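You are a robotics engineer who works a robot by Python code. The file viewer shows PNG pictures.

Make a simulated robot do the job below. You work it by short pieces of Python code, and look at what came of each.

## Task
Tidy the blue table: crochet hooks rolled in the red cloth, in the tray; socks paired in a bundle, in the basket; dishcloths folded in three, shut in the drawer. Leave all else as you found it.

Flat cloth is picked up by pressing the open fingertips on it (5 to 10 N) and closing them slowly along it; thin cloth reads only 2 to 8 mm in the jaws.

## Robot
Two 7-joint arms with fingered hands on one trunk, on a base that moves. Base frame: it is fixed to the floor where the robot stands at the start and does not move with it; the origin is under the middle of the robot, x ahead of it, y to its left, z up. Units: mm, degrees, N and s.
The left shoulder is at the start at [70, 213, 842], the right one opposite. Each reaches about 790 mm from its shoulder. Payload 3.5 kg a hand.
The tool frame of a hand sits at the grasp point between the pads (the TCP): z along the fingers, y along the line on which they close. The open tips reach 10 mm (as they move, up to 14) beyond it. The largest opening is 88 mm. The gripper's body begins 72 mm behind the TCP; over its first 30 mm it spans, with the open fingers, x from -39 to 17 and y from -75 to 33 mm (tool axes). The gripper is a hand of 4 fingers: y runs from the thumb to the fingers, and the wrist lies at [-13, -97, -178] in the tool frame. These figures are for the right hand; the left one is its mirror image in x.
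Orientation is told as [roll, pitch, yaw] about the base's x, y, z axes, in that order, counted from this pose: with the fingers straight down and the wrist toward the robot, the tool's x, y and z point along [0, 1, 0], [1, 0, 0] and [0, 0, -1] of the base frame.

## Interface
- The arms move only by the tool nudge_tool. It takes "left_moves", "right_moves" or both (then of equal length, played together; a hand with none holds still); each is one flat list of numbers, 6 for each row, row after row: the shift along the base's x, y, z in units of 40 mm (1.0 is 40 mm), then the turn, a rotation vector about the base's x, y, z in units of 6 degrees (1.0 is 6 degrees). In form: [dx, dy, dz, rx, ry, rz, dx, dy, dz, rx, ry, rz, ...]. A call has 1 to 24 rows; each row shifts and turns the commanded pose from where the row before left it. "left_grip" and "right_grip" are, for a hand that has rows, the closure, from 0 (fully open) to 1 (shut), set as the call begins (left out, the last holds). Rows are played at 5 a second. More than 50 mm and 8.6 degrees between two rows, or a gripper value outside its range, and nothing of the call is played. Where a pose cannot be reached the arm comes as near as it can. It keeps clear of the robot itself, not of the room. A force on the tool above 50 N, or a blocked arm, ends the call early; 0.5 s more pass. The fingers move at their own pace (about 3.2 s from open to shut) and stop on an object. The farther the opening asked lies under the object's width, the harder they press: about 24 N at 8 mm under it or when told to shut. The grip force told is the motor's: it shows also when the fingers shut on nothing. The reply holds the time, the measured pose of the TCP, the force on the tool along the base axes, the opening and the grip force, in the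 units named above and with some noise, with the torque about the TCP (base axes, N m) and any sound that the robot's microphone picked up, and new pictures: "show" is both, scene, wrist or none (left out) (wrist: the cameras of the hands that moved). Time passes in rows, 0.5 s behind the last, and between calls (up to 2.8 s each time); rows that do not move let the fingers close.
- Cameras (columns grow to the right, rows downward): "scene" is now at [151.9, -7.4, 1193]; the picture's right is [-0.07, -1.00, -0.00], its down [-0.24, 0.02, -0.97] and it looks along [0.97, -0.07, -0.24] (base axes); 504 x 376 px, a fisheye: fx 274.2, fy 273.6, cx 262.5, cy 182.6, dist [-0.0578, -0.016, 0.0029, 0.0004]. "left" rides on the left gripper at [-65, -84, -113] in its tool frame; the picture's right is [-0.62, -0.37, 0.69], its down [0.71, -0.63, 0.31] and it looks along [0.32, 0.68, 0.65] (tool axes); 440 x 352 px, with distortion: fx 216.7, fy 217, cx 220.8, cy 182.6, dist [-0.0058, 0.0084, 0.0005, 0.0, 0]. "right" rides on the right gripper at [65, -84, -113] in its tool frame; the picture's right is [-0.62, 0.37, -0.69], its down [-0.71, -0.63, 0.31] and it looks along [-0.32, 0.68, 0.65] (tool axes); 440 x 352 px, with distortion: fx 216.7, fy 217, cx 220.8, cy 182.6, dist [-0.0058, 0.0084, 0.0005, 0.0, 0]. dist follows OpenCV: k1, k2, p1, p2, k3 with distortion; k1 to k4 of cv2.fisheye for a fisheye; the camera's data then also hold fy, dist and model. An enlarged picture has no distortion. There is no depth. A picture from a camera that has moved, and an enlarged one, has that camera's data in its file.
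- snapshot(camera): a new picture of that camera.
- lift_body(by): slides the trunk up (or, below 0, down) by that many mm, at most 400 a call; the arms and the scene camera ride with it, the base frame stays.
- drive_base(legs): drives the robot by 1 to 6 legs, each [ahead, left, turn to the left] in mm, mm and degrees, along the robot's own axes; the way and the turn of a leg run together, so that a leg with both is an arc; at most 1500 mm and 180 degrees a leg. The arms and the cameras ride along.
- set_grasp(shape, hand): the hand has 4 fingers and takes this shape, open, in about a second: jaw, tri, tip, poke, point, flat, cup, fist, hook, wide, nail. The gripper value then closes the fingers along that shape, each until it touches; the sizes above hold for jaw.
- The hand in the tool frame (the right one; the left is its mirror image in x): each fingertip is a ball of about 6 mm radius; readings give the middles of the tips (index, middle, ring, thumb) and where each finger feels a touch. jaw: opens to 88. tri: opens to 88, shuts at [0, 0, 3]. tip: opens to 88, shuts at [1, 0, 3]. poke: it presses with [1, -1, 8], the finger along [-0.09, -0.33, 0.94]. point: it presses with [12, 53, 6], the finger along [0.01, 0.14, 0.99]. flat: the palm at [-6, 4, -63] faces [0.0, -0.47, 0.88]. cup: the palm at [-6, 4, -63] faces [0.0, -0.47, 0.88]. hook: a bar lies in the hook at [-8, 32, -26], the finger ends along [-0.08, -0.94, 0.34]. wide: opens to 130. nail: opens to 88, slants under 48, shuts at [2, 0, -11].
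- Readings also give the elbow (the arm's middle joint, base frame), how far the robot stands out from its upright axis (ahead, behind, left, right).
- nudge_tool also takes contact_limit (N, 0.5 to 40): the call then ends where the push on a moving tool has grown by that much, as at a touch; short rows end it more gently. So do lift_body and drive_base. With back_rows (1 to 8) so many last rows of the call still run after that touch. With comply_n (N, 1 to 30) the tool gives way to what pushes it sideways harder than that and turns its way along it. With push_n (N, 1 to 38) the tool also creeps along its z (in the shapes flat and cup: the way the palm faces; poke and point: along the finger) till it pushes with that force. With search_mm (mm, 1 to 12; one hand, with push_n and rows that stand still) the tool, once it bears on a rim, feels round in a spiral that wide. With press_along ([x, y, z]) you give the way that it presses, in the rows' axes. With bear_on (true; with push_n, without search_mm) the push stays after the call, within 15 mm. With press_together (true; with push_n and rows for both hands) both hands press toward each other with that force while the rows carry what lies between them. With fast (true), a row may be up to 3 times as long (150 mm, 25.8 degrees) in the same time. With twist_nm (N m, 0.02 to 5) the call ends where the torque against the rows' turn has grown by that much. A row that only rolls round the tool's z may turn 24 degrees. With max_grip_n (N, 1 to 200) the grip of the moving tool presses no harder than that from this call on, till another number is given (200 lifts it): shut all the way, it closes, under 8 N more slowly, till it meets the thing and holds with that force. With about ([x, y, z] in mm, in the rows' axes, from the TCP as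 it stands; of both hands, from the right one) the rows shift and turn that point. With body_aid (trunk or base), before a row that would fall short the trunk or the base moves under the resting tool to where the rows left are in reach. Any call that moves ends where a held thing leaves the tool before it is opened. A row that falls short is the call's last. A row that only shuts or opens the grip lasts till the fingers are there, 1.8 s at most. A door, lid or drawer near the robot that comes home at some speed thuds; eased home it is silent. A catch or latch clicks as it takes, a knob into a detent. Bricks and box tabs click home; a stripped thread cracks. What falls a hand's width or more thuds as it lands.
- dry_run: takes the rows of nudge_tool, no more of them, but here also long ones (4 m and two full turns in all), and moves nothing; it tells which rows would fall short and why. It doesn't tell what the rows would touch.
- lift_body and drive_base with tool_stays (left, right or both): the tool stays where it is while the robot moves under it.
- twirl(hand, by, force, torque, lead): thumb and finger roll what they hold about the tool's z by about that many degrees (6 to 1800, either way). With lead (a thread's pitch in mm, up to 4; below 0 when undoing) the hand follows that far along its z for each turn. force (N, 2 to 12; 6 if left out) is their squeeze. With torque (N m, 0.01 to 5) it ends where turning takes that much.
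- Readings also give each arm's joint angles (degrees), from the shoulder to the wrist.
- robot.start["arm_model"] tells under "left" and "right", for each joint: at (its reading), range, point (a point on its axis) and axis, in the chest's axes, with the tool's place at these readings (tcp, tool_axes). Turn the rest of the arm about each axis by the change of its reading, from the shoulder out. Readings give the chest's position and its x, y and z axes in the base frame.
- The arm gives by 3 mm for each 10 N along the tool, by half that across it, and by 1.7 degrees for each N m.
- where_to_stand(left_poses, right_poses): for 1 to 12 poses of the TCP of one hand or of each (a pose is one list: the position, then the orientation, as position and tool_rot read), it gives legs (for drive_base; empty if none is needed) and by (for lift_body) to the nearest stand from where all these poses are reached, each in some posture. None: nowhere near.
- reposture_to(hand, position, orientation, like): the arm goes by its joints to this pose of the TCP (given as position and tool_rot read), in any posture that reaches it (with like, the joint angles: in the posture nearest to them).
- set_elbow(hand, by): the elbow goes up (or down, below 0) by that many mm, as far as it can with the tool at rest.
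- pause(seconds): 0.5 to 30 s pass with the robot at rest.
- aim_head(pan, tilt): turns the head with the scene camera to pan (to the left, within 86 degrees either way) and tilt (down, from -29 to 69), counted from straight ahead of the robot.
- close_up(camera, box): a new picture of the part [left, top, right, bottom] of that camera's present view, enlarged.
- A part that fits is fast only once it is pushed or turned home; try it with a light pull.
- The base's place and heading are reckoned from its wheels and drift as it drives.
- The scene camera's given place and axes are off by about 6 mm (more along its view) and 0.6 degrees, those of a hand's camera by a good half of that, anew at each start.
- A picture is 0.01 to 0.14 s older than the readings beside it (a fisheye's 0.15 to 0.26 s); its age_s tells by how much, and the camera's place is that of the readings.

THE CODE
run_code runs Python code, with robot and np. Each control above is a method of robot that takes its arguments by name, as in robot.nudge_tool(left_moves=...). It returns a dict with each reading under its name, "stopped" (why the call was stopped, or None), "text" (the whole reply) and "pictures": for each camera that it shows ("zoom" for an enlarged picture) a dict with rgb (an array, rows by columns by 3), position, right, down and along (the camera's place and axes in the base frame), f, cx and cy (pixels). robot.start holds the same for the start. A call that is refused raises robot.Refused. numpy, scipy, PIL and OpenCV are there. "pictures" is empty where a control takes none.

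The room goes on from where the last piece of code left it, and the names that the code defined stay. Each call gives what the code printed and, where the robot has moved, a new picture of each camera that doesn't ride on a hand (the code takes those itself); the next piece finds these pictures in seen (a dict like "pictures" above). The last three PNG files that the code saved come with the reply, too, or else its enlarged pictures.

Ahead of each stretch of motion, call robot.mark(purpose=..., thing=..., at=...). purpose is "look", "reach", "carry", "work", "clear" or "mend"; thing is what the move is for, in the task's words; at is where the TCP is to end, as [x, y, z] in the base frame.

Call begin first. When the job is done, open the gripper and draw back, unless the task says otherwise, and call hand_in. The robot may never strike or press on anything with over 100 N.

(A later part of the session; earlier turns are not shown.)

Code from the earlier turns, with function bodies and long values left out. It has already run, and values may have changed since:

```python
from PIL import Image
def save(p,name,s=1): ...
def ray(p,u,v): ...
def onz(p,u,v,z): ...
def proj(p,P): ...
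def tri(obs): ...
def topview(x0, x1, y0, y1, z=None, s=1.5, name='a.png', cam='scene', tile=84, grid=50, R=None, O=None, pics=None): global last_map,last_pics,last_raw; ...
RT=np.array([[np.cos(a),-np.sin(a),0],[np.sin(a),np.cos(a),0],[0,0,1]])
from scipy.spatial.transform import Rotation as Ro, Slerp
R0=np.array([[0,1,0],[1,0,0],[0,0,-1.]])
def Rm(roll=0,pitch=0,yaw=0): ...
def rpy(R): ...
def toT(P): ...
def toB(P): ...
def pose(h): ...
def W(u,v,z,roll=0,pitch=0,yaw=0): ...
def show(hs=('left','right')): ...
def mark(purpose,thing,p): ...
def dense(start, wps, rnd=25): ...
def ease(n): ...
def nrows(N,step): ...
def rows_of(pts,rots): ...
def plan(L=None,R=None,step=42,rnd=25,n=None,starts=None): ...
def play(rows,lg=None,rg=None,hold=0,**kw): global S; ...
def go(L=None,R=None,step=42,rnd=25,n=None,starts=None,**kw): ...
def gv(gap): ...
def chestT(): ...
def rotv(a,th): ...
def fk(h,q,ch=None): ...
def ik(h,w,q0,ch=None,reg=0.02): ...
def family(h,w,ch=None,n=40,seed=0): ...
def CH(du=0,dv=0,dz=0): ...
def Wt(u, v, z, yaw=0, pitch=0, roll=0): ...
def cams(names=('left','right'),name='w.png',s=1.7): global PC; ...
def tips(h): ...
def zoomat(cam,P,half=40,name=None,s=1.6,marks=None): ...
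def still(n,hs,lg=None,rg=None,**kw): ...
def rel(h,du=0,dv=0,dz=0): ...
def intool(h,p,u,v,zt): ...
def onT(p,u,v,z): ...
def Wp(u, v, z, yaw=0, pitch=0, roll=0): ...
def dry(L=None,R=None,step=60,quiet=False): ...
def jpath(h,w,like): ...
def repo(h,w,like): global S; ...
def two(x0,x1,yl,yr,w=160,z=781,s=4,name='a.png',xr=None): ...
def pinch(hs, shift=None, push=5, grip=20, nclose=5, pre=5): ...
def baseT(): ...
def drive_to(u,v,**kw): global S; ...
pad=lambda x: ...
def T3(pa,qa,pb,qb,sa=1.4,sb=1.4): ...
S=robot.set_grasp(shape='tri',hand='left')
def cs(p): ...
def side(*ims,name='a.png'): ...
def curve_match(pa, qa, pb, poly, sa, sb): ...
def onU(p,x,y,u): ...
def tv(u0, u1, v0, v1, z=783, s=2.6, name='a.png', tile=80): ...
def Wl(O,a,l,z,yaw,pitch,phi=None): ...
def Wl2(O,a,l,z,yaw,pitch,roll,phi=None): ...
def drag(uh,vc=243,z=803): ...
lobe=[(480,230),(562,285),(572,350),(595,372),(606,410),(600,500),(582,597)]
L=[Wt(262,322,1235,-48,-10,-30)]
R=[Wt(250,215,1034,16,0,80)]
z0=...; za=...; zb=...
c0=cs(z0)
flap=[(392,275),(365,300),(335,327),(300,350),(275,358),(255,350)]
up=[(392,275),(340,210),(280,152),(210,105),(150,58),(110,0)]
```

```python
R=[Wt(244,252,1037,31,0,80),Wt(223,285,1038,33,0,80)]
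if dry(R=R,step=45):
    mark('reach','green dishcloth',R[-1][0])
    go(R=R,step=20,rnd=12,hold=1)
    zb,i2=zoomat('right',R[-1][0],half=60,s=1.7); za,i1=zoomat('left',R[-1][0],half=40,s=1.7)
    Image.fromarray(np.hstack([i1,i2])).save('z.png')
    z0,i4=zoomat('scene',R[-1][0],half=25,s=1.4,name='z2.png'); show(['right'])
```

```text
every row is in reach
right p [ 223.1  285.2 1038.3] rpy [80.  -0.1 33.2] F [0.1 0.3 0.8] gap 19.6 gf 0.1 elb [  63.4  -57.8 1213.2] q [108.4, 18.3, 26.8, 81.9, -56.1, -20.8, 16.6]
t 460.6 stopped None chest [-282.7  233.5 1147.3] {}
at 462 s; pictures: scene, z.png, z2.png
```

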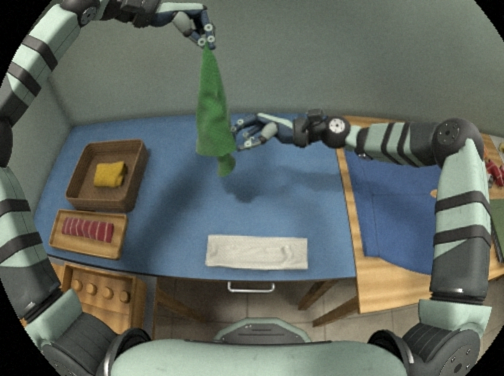

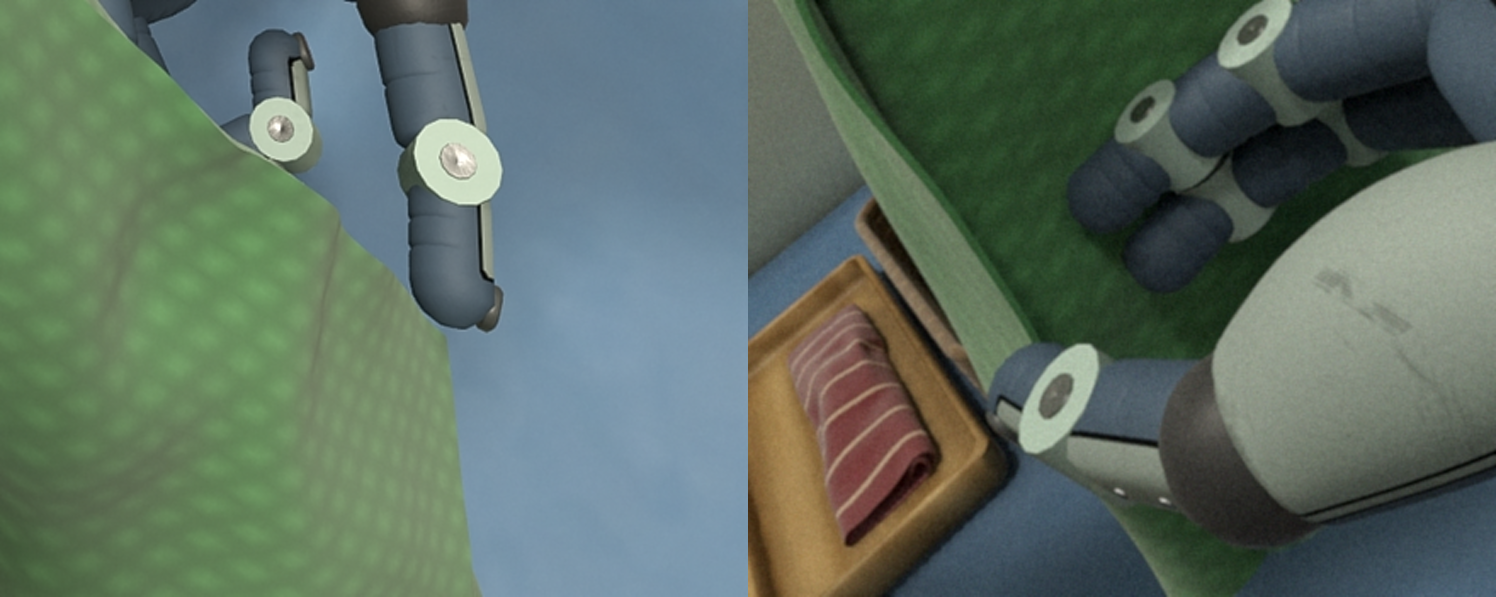

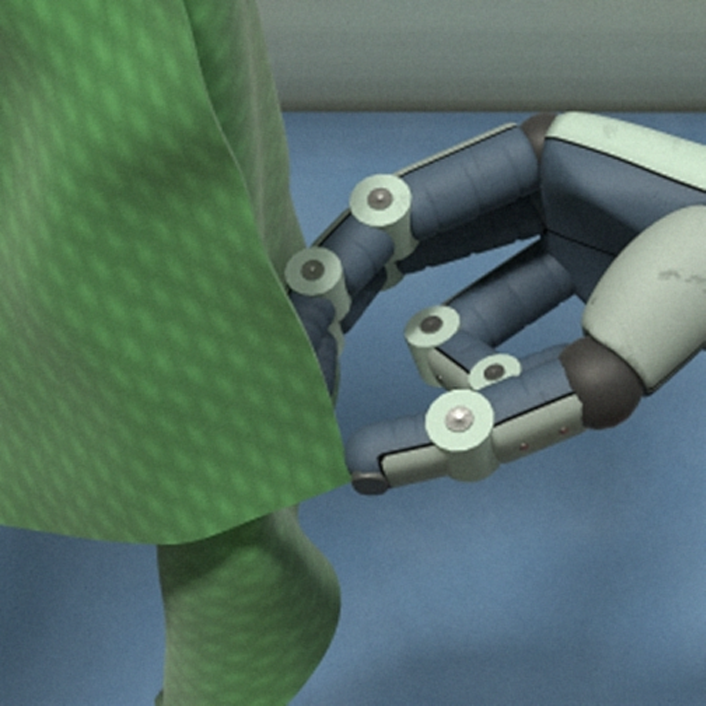

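```python
c0=cs(z0)
Pn,e=T3(c0,(349,482),za,(445,335),1.4,1.7); print(Pn,e)
p,Rm=pose('right'); print('tool coords',Rm.T@(Pn-p))
Pt,e=T3(c0,(368,455),za,(447,292),1.4,1.7); print('thumb seen',Pt,e,Rm.T@(Pt-p), Rm.T@(tips('right')[3]-p))
up=[(445,335),(400,275),(340,222),(335,205),(280,170),(220,135)]
for q in [(335,420),(310,345),(285,290)]:
    r=curve_match(c0,q,za,up,1.4,1.7); print('up',r,Rm.T@(r[0]-p))
print(Rm)
```

```text
[ 212.  284. 1024.] [array([ 6.3, -4.4]), array([3. , 8.4])]
tool coords [-13.2 -10.    7.5]
Traceback (most recent call last):
  File "code126", line 5, in <module>
    Pt,e=T3(c0,(368,455),za,(447,292),1.4,1.7); print('thumb seen',Pt,e,Rm.T@(Pt-p), Rm.T@(tips('right')[3]-p))
                                                                                           ~~~~^^^^^^^^^
  File "code15", line 7, in tips
    p,R=pose(h); return np.array(S[h+'_fingertips'])@R.T+p
        ~~~~^^^
  File "code10", line 8, in pose
    def pose(h): return toT(S[h+'_position']), RT.T@Rm(*S[h+'_tool_rot'])
                                                    ~~^^^^^^^^^^^^^^^^^^^
TypeError: 'numpy.ndarray' object is not callable
at 462 s; pictures: none, as the robot has not moved
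```

```python
Rold=Rm.copy()
def Rm(r,p,y): return Ro.from_euler('xyz',[r,p,y],degrees=True).as_matrix()@R0
p,Rr=pose('right'); print(np.abs(Rr-Rold).max())
Pt,e=T3(c0,(368,455),za,(447,292),1.4,1.7); print('thumb seen',Pt,e,Rr.T@(Pt-p), Rr.T@(tips('right')[3]-p))
up=[(445,335),(400,275),(340,222),(335,205),(280,170),(220,135)]
for q in [(335,420),(310,345),(285,290)]:
    r=curve_match(c0,q,za,up,1.4,1.7); print('up',r,Rr.T@(r[0]-p))
```

```text
0.0
thumb seen [ 212.  280. 1032.] [array([ 5.9, -4.3]), array([2.9, 7.9])] [ -5.9 -12.1   2.8] [  0.1 -15.9   2.7]
up (array([ 213.,  287., 1041.]), np.float64(0.4), array([443., 332.])) [ 3.9 -7.4  6.5]
up (array([ 214.,  291., 1060.]), np.float64(0.8), array([422., 305.])) [23.1 -4.4  5.9]
up (array([ 215.,  294., 1074.]), np.float64(0.4), array([411., 290.])) [37.2 -1.9  5.4]
at 462 s; pictures: none, as the robot has not moved
```

```python
p,Rr=pose('right')
p1=p-11*Rr[:,1]-2*Rr[:,2]+[0,0,-1]; p2=p1+12*np.array([-0.42,0.9,0])
R=[Wt(*p1,27,0,80),Wt(*p2,20,0,80)]
if dry(R=R,step=45):
    mark('reach','green dishcloth',R[-1][0])
    go(R=R,n=5,rnd=5,hold=3)
    zb,i2=zoomat('right',R[-1][0],half=60,s=1.7); za,i1=zoomat('left',R[-1][0],half=40,s=1.7)
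    Image.fromarray(np.hstack([i1,i2])).save('z.png')
    z0,i4=zoomat('scene',R[-1][0],half=25,s=1.4,name='z2.png'); show(['right'])
```

```text
every row is in reach
right p [ 210.3  288.3 1037.1] rpy [80.  -0.2 20.1] F [0.  0.  0.4] gap 19.6 gf 0.1 elb [  51.2  -68.6 1244. ] q [115.3, 20.3, 23.5, 100.8, -51.2, -0.4, 8.2]
t 464.4 stopped None chest [-282.8  233.3 1147.3] {}
at 465 s; pictures: scene, z.png, z2.png
```

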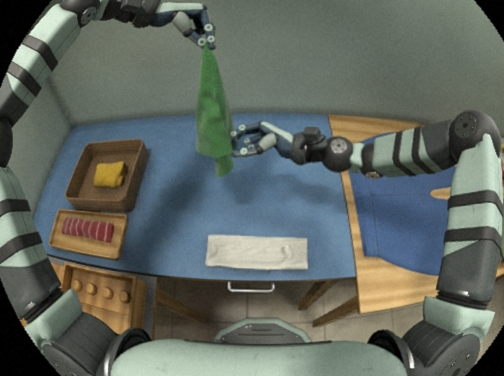

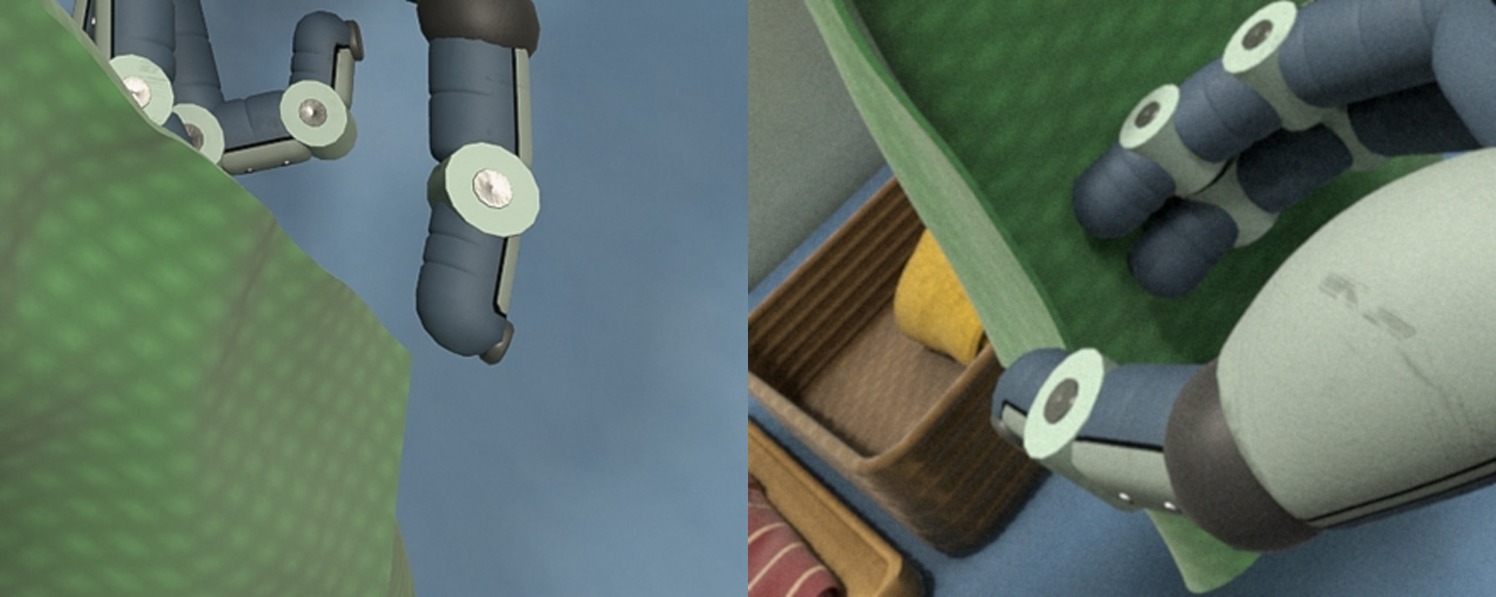

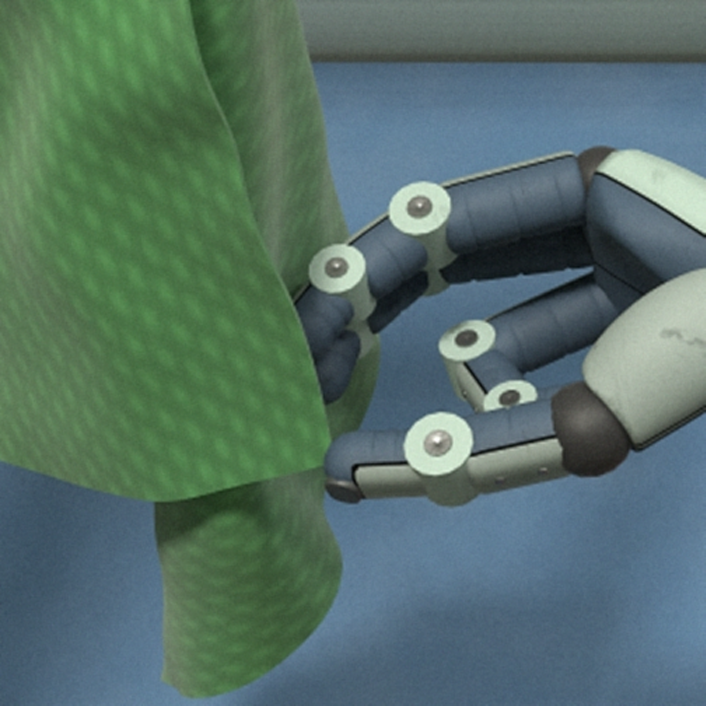

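```python
c0=cs(z0); p,Rr=pose('right')
Pn,e=T3(c0,(330,464),za,(410,355),1.4,1.7); print(Pn,e,'tool coords',Rr.T@(Pn-p))
Pt,e=T3(c0,(346,462),za,(455,318),1.4,1.7); print('thumb seen',Pt,e,Rr.T@(Pt-p), Rr.T@(tips('right')[3]-p))
up=[(410,355),(350,290),(300,250),(270,212),(220,170),(160,125)]
for q in [(322,400),(305,340),(285,290)]:
    r=curve_match(c0,q,za,up,1.4,1.7); print('up',r,Rr.T@(r[0]-p))
low=[(410,355),(407,430),(398,510),(390,590)]
for q in [(290,473),(250,484),(210,495)]:
    r=curve_match(c0,q,za,low,1.4,1.7); print('low',r,Rr.T@(r[0]-p))
upr=[(322,345),(290,285),(240,210),(190,140),(130,60)]
for q in [(322,400),(305,340),(285,290)]:
    r=curve_match(c0,q,zb,upr,1.4,1.7); print('upR',r,Rr.T@(r[0]-p))
print(tips('right'))
# swinging?
zs=[zoomat('scene',R[-1][0],half=25,s=1.0)[1] for i in range(2)]
print(np.abs(zs[0].astype(float)-zs[1]).mean())
```

```text
[ 204.  292. 1023.] [array([ 4.9, -3.1]), array([2.5, 6.8])] tool coords [-12.9  -4.7   8. ]
thumb seen [ 198.  287. 1031.] [array([ 6.6, -4.3]), array([3.5, 9.1])] [ -5.4 -12.    4. ] [  0.1 -15.9   2.7]
up (array([ 207.,  294., 1038.]), np.float64(0.7), array([395., 339.])) [ 2.  -1.1  6.2]
up (array([ 209.,  296., 1053.]), np.float64(1.1), array([374., 316.])) [17.   1.5  4.8]
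up (array([ 210.,  299., 1066.]), np.float64(0.2), array([359., 300.])) [30.2  3.5  5. ]
low (array([ 204.,  302., 1019.]), np.float64(0.7), array([406., 438.])) [-15.2  -1.2  17.9]
low (array([ 204.,  311., 1015.]), np.float64(0.3), array([399., 502.])) [-17.7   1.8  26.9]
low (array([ 204.,  319., 1011.]), np.float64(1.1), array([392., 570.])) [-20.3   4.6  35. ]
upR (array([ 202.,  293., 1043.]), np.float64(0.2), array([301., 306.])) [ 7.1 -6.1  6.1]
upR (array([ 204.,  295., 1058.]), np.float64(0.0), array([245., 218.])) [22.1 -3.5  4.7]
upR (array([ 206.,  298., 1070.]), np.float64(0.6), array([192., 144.])) [34.2 -0.5  4.7]
[[ 224.1  297.7 1043.3]
 [ 225.3  295.6 1029.5]
 [ 220.7  240.1 1024.2]
 [ 194.4  285.4 1036.7]]
2.210056321911481
at 465 s; pictures: 953_zoom.png, 955_zoom.png
```

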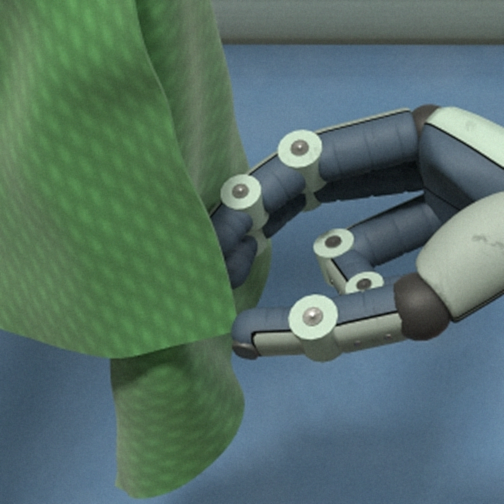

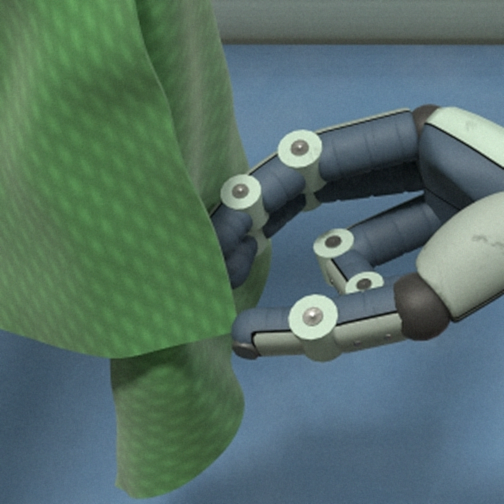

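```python
F=np.array([224.5,297.0])
R=[]
for yw,g,z in [(10,26,1038),(-3,30,1039),(-18,30,1041)]:
    c,s=np.cos(np.radians(yw)),np.sin(np.radians(yw))
    q=F-(g/2+6)*np.array([c,s])-3*np.array([-s,c]); R.append(Wt(*q,z,yw,0,80))
print([np.round(r[0]) for r in R])
if dry(R=R,step=45):
    mark('reach','green dishcloth',R[-1][0])
    go(R=R,n=7,rnd=5,hold=3,rg=gv(30))
    zb,i2=zoomat('right',R[-1][0],half=60,s=1.7); za,i1=zoomat('left',R[-1][0],half=40,s=1.7)
    Image.fromarray(np.hstack([i1,i2])).save('z.png')
    z0,i4=zoomat('scene',R[-1][0],half=25,s=1.4,name='z2.png'); show(['right'])
```

```text
[array([ 206.,  291., 1038.]), array([ 203.,  295., 1039.]), array([ 204.,  301., 1041.])]
every row is in reach
right p [ 203.2  301.1 1041.5] rpy [ 79.9   0.2 -18.3] F [ 0.2 -0.2  0.3] gap 29.2 gf 0.1 elb [  54.1  -39.7 1256.9] q [117.0, 15.4, 33.3, 126.0, -42.0, 61.4, 3.1]
t 467.3 stopped None chest [-283.1  233.4 1147.3] {}
at 467 s; pictures: scene, z.png, z2.png
```

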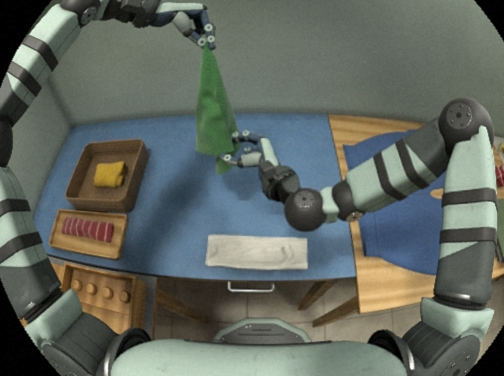

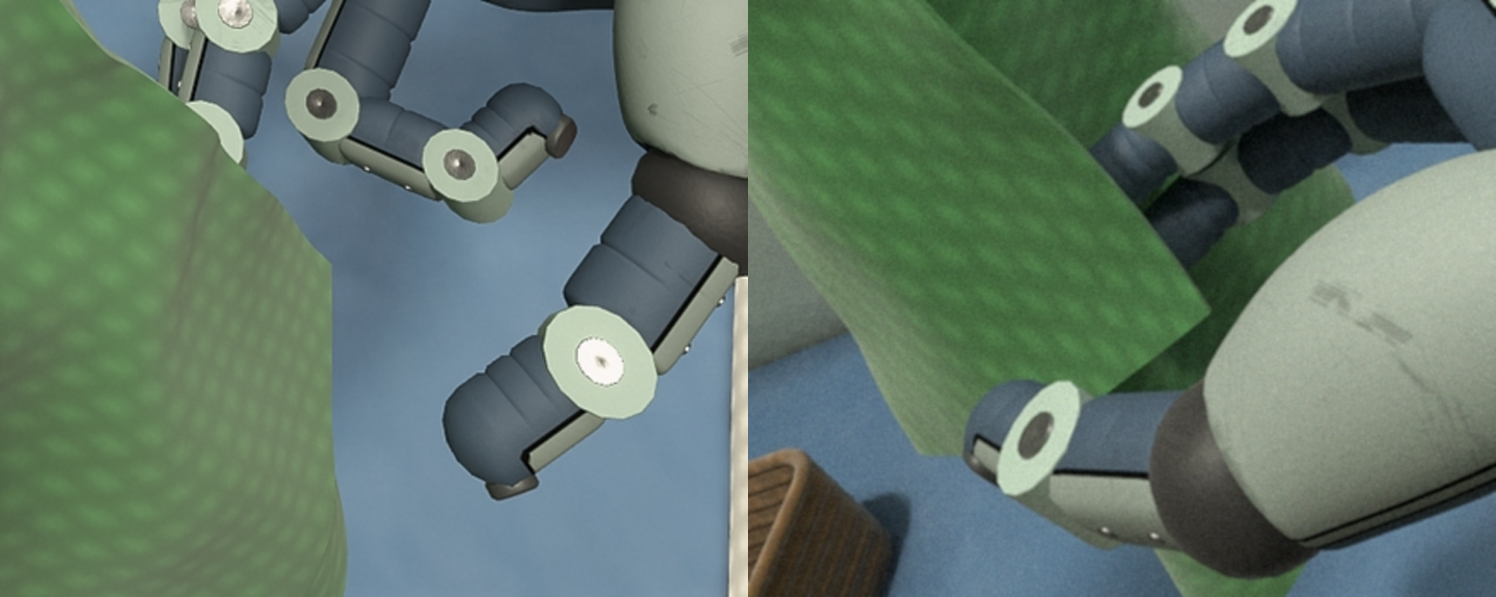

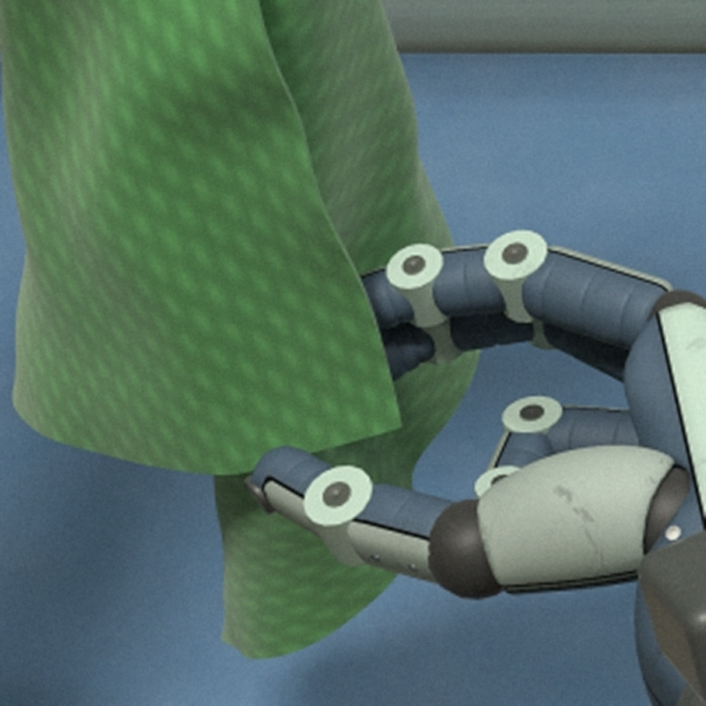

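```python
still(7,['right'],rg=1,max_grip_n=22); show(['right'])
L=[Wt(275,335,1185,-32,-10,-25),Wt(300,345,1115,-12,-8,-17),Wt(318,346,1065,0,-8,-12)]
R=[Wt(232,245,1040,-10,-3,60),Wt(285,170,1055,-3,-6,30),Wt(318,140,1065,0,-8,12)]
rows=plan(L,R,36)
pL=pose('left')[0].copy(); pR=pose('right')[0].copy(); ds=[]
for a,b in zip(rows['left'],rows['right']):
    pL+=RT.T@np.array(a[:3])*40; pR+=RT.T@np.array(b[:3])*40; ds.append(round(np.linalg.norm(pL-pR)))
print(ds)
if max(ds)<212 and dry(L,R,step=36):
    mark('work','green dishcloth',L[-1][0])
    play(rows,hold=3); show(['left','right'])
    cams()
    z0,i4=zoomat('scene',[318,243,950],half=75,s=1.6,name='z2.png')
```

```text
right p [ 203.3  301.1 1041.9] rpy [ 79.9   0.2 -18.2] F [0.4 0.1 2.1] gap 0.0 gf 22.2 elb [  53.   -40.7 1257.2] q [117.0, 15.4, 33.3, 126.1, -41.9, 61.3, 3.3]
t 470.7 stopped None chest [-283.1  233.5 1147.3] {}
[199, 191, 184, 179, 174, 171, 172, 176, 183, 189, 195, 202, 206]
every row is in reach
left p [ 318.1  345.7 1065.4] rpy [-12.1  -8.    1.3] F [-0.4 -1.1 -0.1] gap 0.0 gf 22.3 elb [   2.1  574.7 1299. ] q [127.2, 30.2, 62.3, 96.5, 50.5, 7.1, -18.3]
right p [ 317.9  140.3 1064.6] rpy [12.2 -7.9 -1.7] F [-0.6 -0.5  0.2] gap 0.0 gf 2.7 elb [ -35.1    0.6 1382.1] q [147.9, 6.2, 21.1, 100.2, 13.7, -2.7, 6.8]
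t 474.5 stopped None chest [-283.   233.3 1147.1] {}
at 475 s; pictures: scene, w.png, z2.png
```

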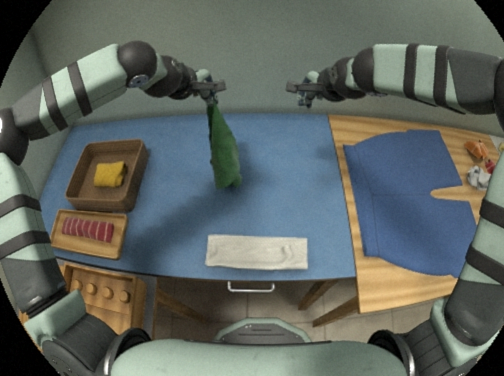

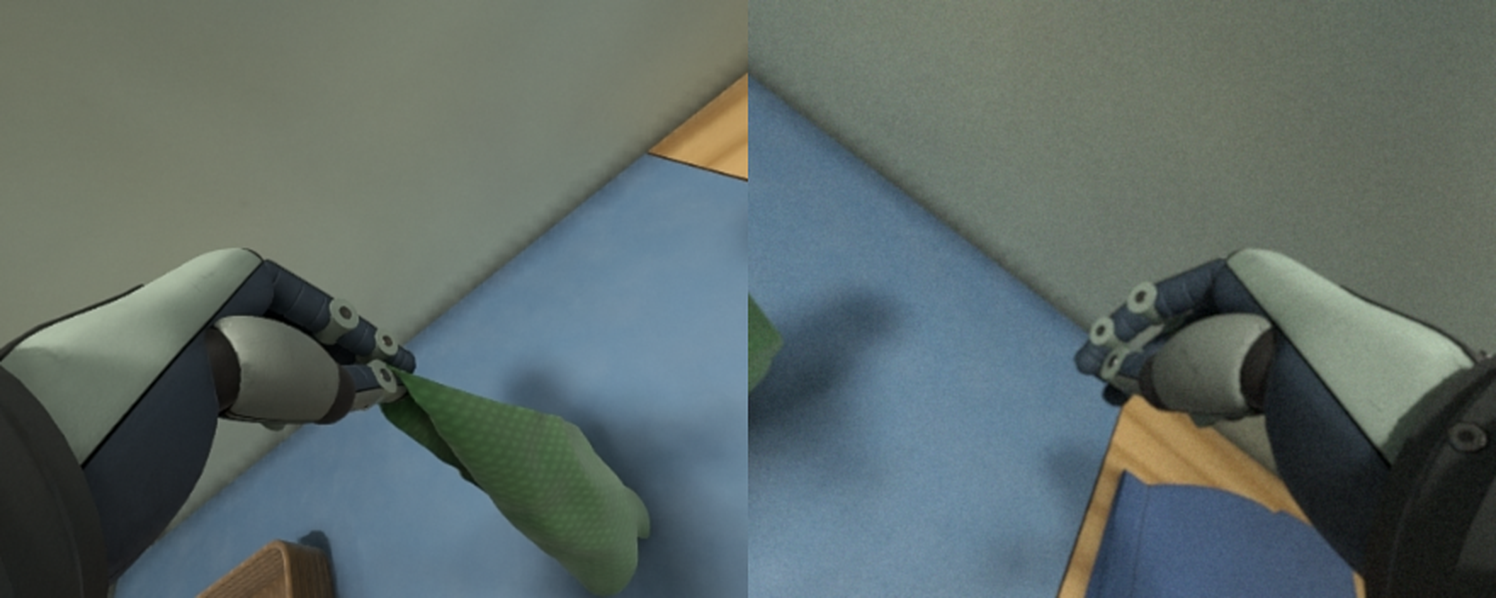

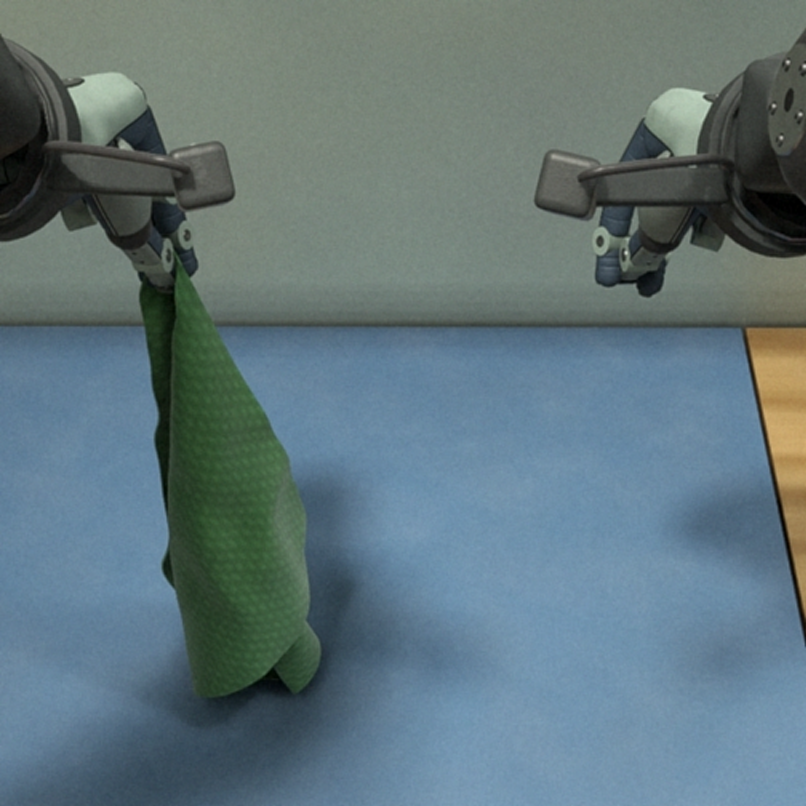

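```python
print(S['text'][:1500])
za,i1=zoomat('left',[318,310,850],half=60,s=1.7); z0,i4=zoomat('scene',[318,320,850],half=32,s=1.19)
h=min(i1.shape[0],i4.shape[0]); Image.fromarray(np.hstack([i1[:h],i4[:h]])).save('z.png')
```

```text
time_s: 474.5
left_position: [1202.9, 232.6, 1065.4]
left_tool_rot: [-12.1, -8.0, 7.2]
left_force: [-0.3, -1.1, -0.1]
left_mean force: [-0.24, -1.12, -0.05]
left_moment: [0.11, -0.03, 0.08]
left_finger_gap: 0.0
left_gripper_force: 22.3
left_shape: tri
left_fingertips: [[-8.2, 1.5, 3.4], [6.9, -0.2, 3.7], [21.2, -3.5, -55.5], [-0.5, -3.6, 3.0]]
left_joint angles: [127.2, 30.2, 62.3, 96.5, 50.5, 7.1, -18.3]
left_elbow: [865.0, 427.9, 1299.0]
right_position: [1223.8, 28.2, 1064.6]
right_tool_rot: [12.2, -7.9, 4.2]
right_force: [-0.5, -0.6, 0.2]
right_mean force: [-0.43, -0.52, 0.18]
right_moment: [0.05, 0.0, 0.03]
right_finger_gap: 0.0
right_gripper_force: 2.7
right_shape: tri
right_fingertips: [[9.0, 0.9, -0.2], [-8.6, -0.9, -1.9], [-20.7, -4.9, -49.8], [0.4, 6.0, 0.0]]
right_joint angles: [147.9, 6.2, 21.1, 100.2, 13.7, -2.7, 6.8]
right_elbow: [887.0, -147.0, 1382.1]
left joints allow a turn about the tool's z of: [130.0, -80.0]
right joints allow a turn about the tool's z of: [70.0, -110.0]
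trunk travel left (down, up): [-711.0, 129.0]
robot x, y, heading: [613.7, 57.1, 6.3]
stands out: [640.0, 260.0, 420.0, 290.0]
chest position: [616.5, 59.0, 1147.1]
chest axes: [[0.9938, 0.1113, -0.0035], [-0.1113, 0.9938, -0.0003], [0.0034, 0.0007, 1.0]]
head pan, tilt: [0.1, 55.1]
at 476 s; pictures: z.png
```

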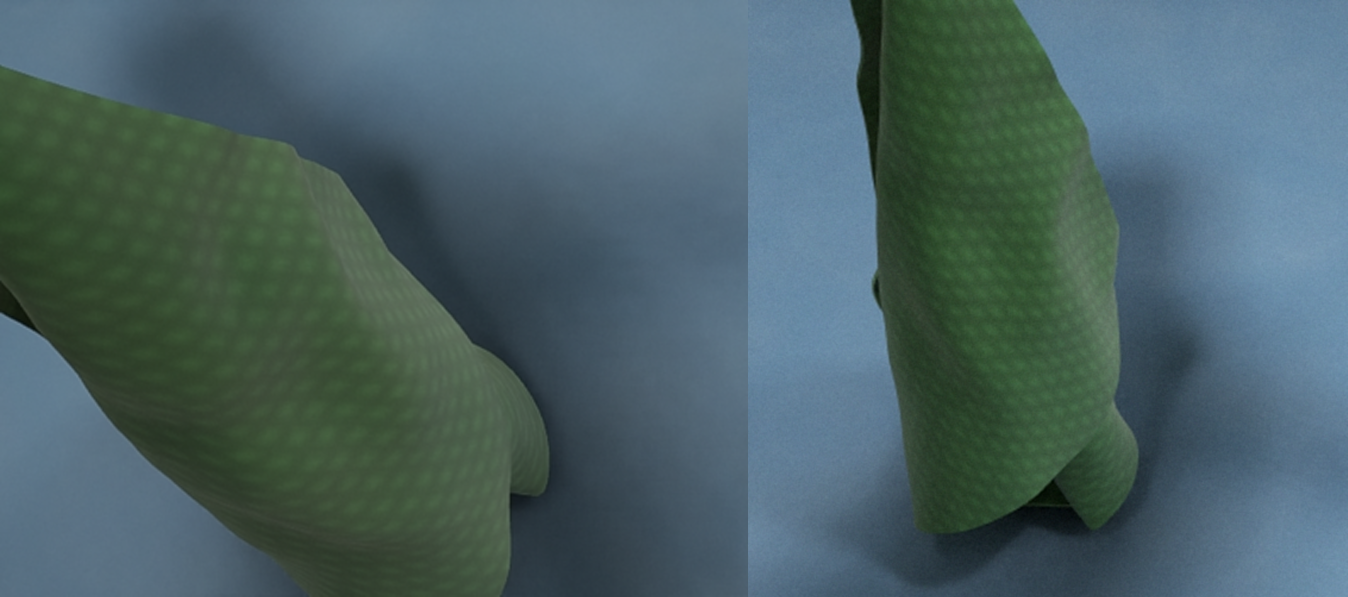

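```python
L=[Wt(280,325,1080,-45,-10,-22)]; R=[Wt(295,165,960,0,-4,40),Wt(275,195,885,-5,0,66)]
if dry(L,R,step=45):
    mark('mend','green dishcloth',[255,280,880])
    go(L,R,step=36,rg=gv(28),hold=4,max_grip_n=13); robot.pause(seconds=0.6)
    show(['left','right']); print(S['left_fingertips'],S['right_fingertips'])
    Pe=np.array([262,280,870.])
    za,i1=zoomat('left',Pe+[0,0,0],half=50,s=1.7,marks=[Pe]); zb,i2=zoomat('right',Pe+[0,0,0],half=80,s=1.7,marks=[Pe])
    Image.fromarray(np.hstack([i1,i2])).save('z.png')
    z0,i4=zoomat('scene',Pe+[0,10,-10],half=35,s=1.6,name='z2.png',marks=[Pe])
```

```text
every row is in reach
left p [ 280.1  324.  1080.3] rpy [-22.2  -9.1 -41.3] F [-0.3 -1.2  0.2] gap 0.0 gf 13.4 elb [  -5.8  616.  1265.1] q [121.8, 39.4, 62.7, 87.0, 28.1, -31.6, -54.5]
right p [274.6 193.9 885. ] rpy [66.   0.1 -4.7] F [-0.1 -0.2  0.6] gap 30.0 gf 0.0 elb [  51.1 -109.8 1163.9] q [99.2, 29.2, 25.7, 96.9, -39.6, 16.9, -6.8]
t 478.7 stopped None chest [-282.7  233.1 1147.1] {}
[[-1.5, 2.4, 2.7], [7.8, -5.3, 0.3], [21.2, -3.5, -55.5], [-0.4, -6.2, 3.6]] [[8.4, 20.7, 3.4], [-7.8, 19.9, 3.1], [-21.8, -6.5, -46.1], [-0.3, -21.1, 2.7]]
at 480 s; pictures: scene, z.png, z2.png
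```

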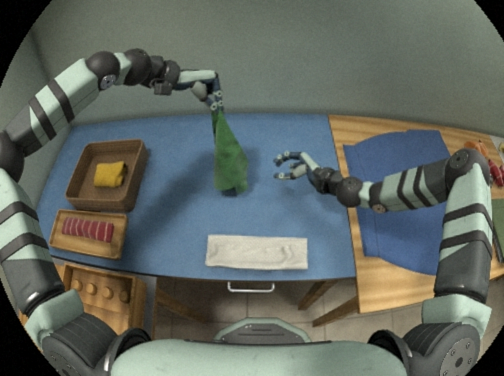

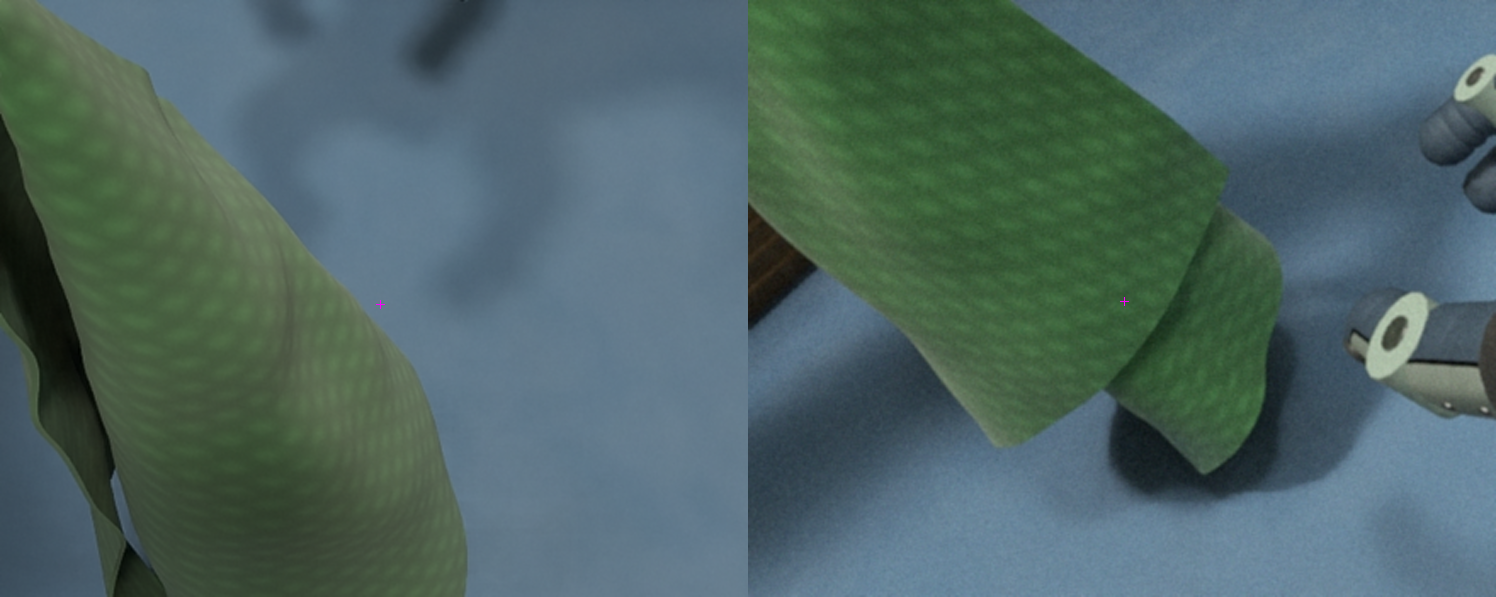

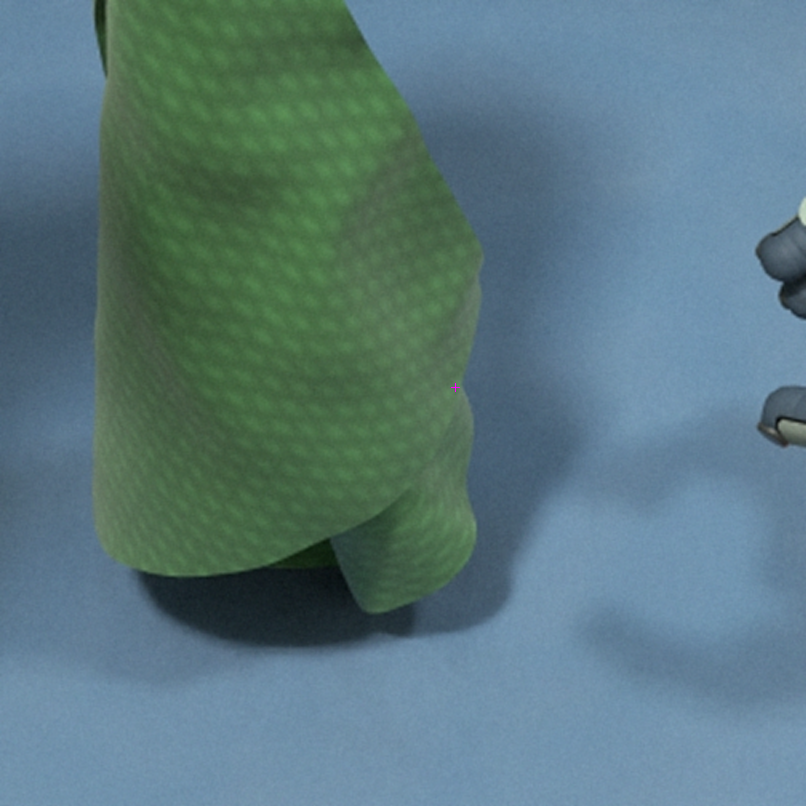

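```python
c0=cs(z0)
Pn,e=T3(c0,(483,260),zb,(481,172),1.6,1.7); print(Pn,e,np.linalg.norm(Pn-pose('left')[0]))
flap=[(481,172),(470,210),(440,270),(405,335),(360,388),(300,425),(260,447)]
for q in [(478,310),(465,380),(440,440),(410,490),(340,533),(250,566)]: print('flap',q,curve_match(c0,q,zb,flap,1.6,1.7))
up=[(481,172),(425,120),(350,60),(265,0)]
for q in [(455,200),(420,130),(380,65),(348,5)]: print('up',q,curve_match(c0,q,zb,up,1.6,1.7))
lobe=[(472,207),(510,228),(532,260),(532,300),(520,345),(517,400),(495,445),(458,474)]
for q in [(465,390),(472,430),(468,480),(477,530),(450,580),(375,612)]: print('lobe',q,curve_match(c0,q,zb,lobe,1.6,1.7))
```

```text
[301. 272. 875.] [array([-0.4,  2.7]), array([ 0.5, -2.5])] 212.8189135293624
flap (478, 310) (array([291., 273., 869.]), np.float64(0.4), array([470., 210.]))
flap (465, 380) (array([275., 275., 863.]), np.float64(0.8), array([436., 276.]))
flap (440, 440) (array([262., 281., 856.]), np.float64(0.6), array([405., 335.]))
flap (410, 490) (array([251., 288., 852.]), np.float64(0.4), array([364., 383.]))
flap (340, 533) (array([243., 304., 846.]), np.float64(0.5), array([309., 419.]))
flap (250, 566) (array([242., 326., 833.]), np.float64(0.2), array([274., 439.]))
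up (455, 200) (array([294., 276., 906.]), np.float64(0.5), array([388.,  90.]))
up (420, 130) (array([287., 282., 938.]), np.float64(3.6), array([265.,   0.]))
up (380, 65) (array([299., 293., 937.]), np.float64(41.7), array([265.,   0.]))
up (348, 5) (array([309., 302., 937.]), np.float64(75.3), array([265.,   0.]))
lobe (465, 390) (array([297., 278., 829.]), np.float64(0.4), array([532., 288.]))
lobe (472, 430) (array([287., 276., 826.]), np.float64(0.2), array([525., 325.]))
lobe (468, 480) (array([278., 277., 818.]), np.float64(0.9), array([519., 370.]))
lobe (477, 530) (array([265., 274., 815.]), np.float64(0.7), array([507., 420.]))
lobe (450, 580) (array([250., 280., 815.]), np.float64(0.2), array([462., 471.]))
lobe (375, 612) (array([257., 301., 791.]), np.float64(5.9), array([458., 474.]))
at 480 s; pictures: none, as the robot has not moved
```

```python
L=[Wt(272,322,1135,-48,-10,-27),Wt(268,322,1160,-54,-10,-30)]; R=[Wt(235,200,925,-10,0,72),Wt(215,222,966,-15,0,78)]
if dry(L,R+[Wt(222,290,966,-15,0,78)],step=45):
    mark('mend','green dishcloth',[222,290,966])
    go(L,R,step=20,hold=4); robot.pause(seconds=1.0)
    show(['left','right']); print(S['left_fingertips'])
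    Pe=np.array([235,275,953.])
    za,i1=zoomat('left',Pe+[0,0,0],half=50,s=1.7,marks=[Pe]); zb,i2=zoomat('right',Pe+[0,0,0],half=80,s=1.7,marks=[Pe])
    Image.fromarray(np.hstack([i1,i2])).save('z.png')
    z0,i4=zoomat('scene',Pe+[0,10,-10],half=35,s=1.6,name='z2.png',marks=[Pe])
```

```text
every row is in reach
left p [ 267.5  322.4 1160.3] rpy [-30.2  -8.7 -48.8] F [-0.2 -1.2  0.6] gap 0.0 gf 13.1 elb [  -2.8  594.4 1287.1] q [125.5, 34.6, 64.1, 72.9, 29.1, -54.5, -53.0]
right p [215.6 221.4 965.7] rpy [ 77.8   0.  -15.2] F [-0.2 -0.6  0.2] gap 30.0 gf 0.2 elb [  39.8 -129.8 1167. ] q [100.2, 33.9, 30.5, 121.3, -53.6, 38.7, -21.5]
t 482.4 stopped None chest [-282.9  233.  1147.1] {}
[[-1.5, 2.4, 2.7], [8.5, -5.7, 1.2], [21.2, -3.5, -55.5], [-1.8, -5.3, 3.2]]
at 484 s; pictures: scene, z.png, z2.png
```

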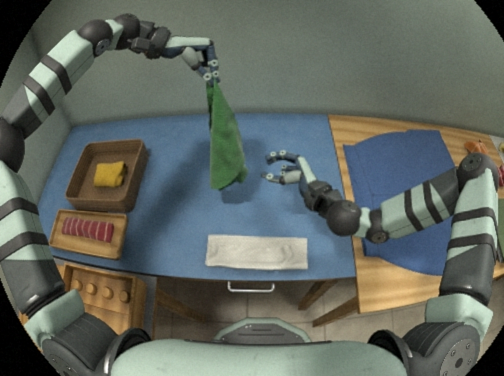

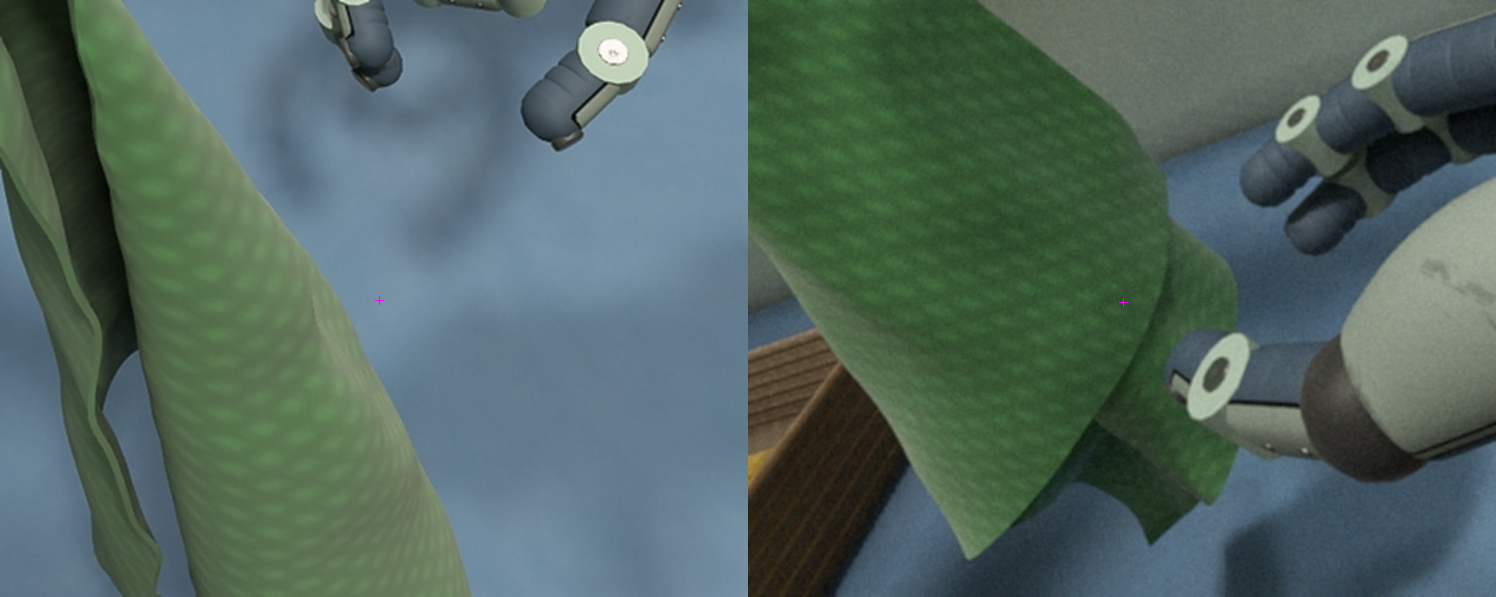

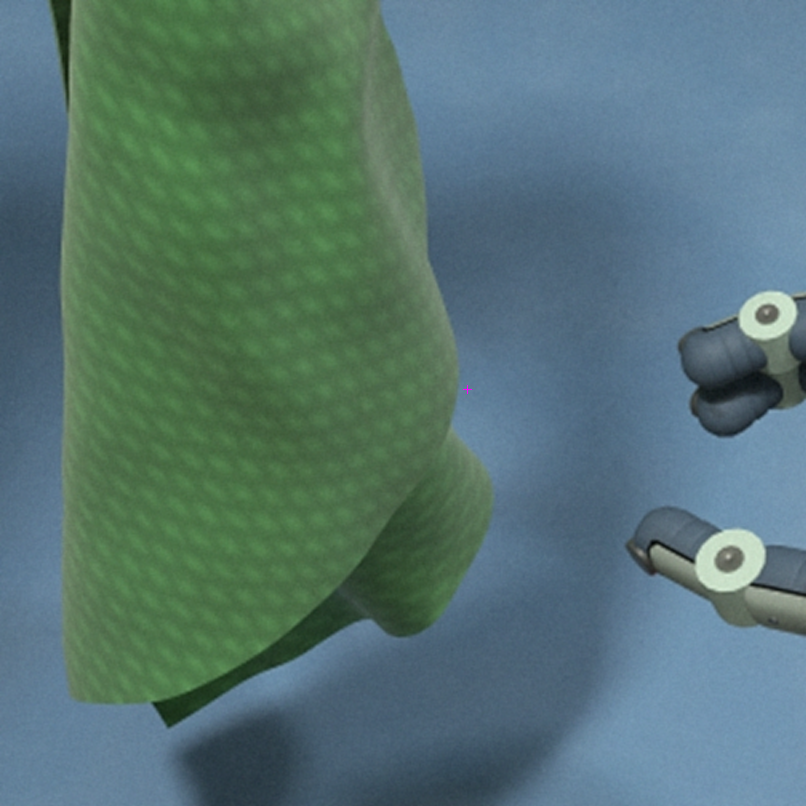

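```python
za,i1=zoomat('left',[262,330,1000],half=90,s=1.7); zb,i2=zoomat('right',[262,320,990],half=130,s=1.7)
Image.fromarray(np.hstack([i1,i2])).save('z.png')
z0,i4=zoomat('scene',[262,320,1000],half=70,s=1.8,name='z2.png')
```

```text
at 487 s; pictures: z.png, z2.png
```

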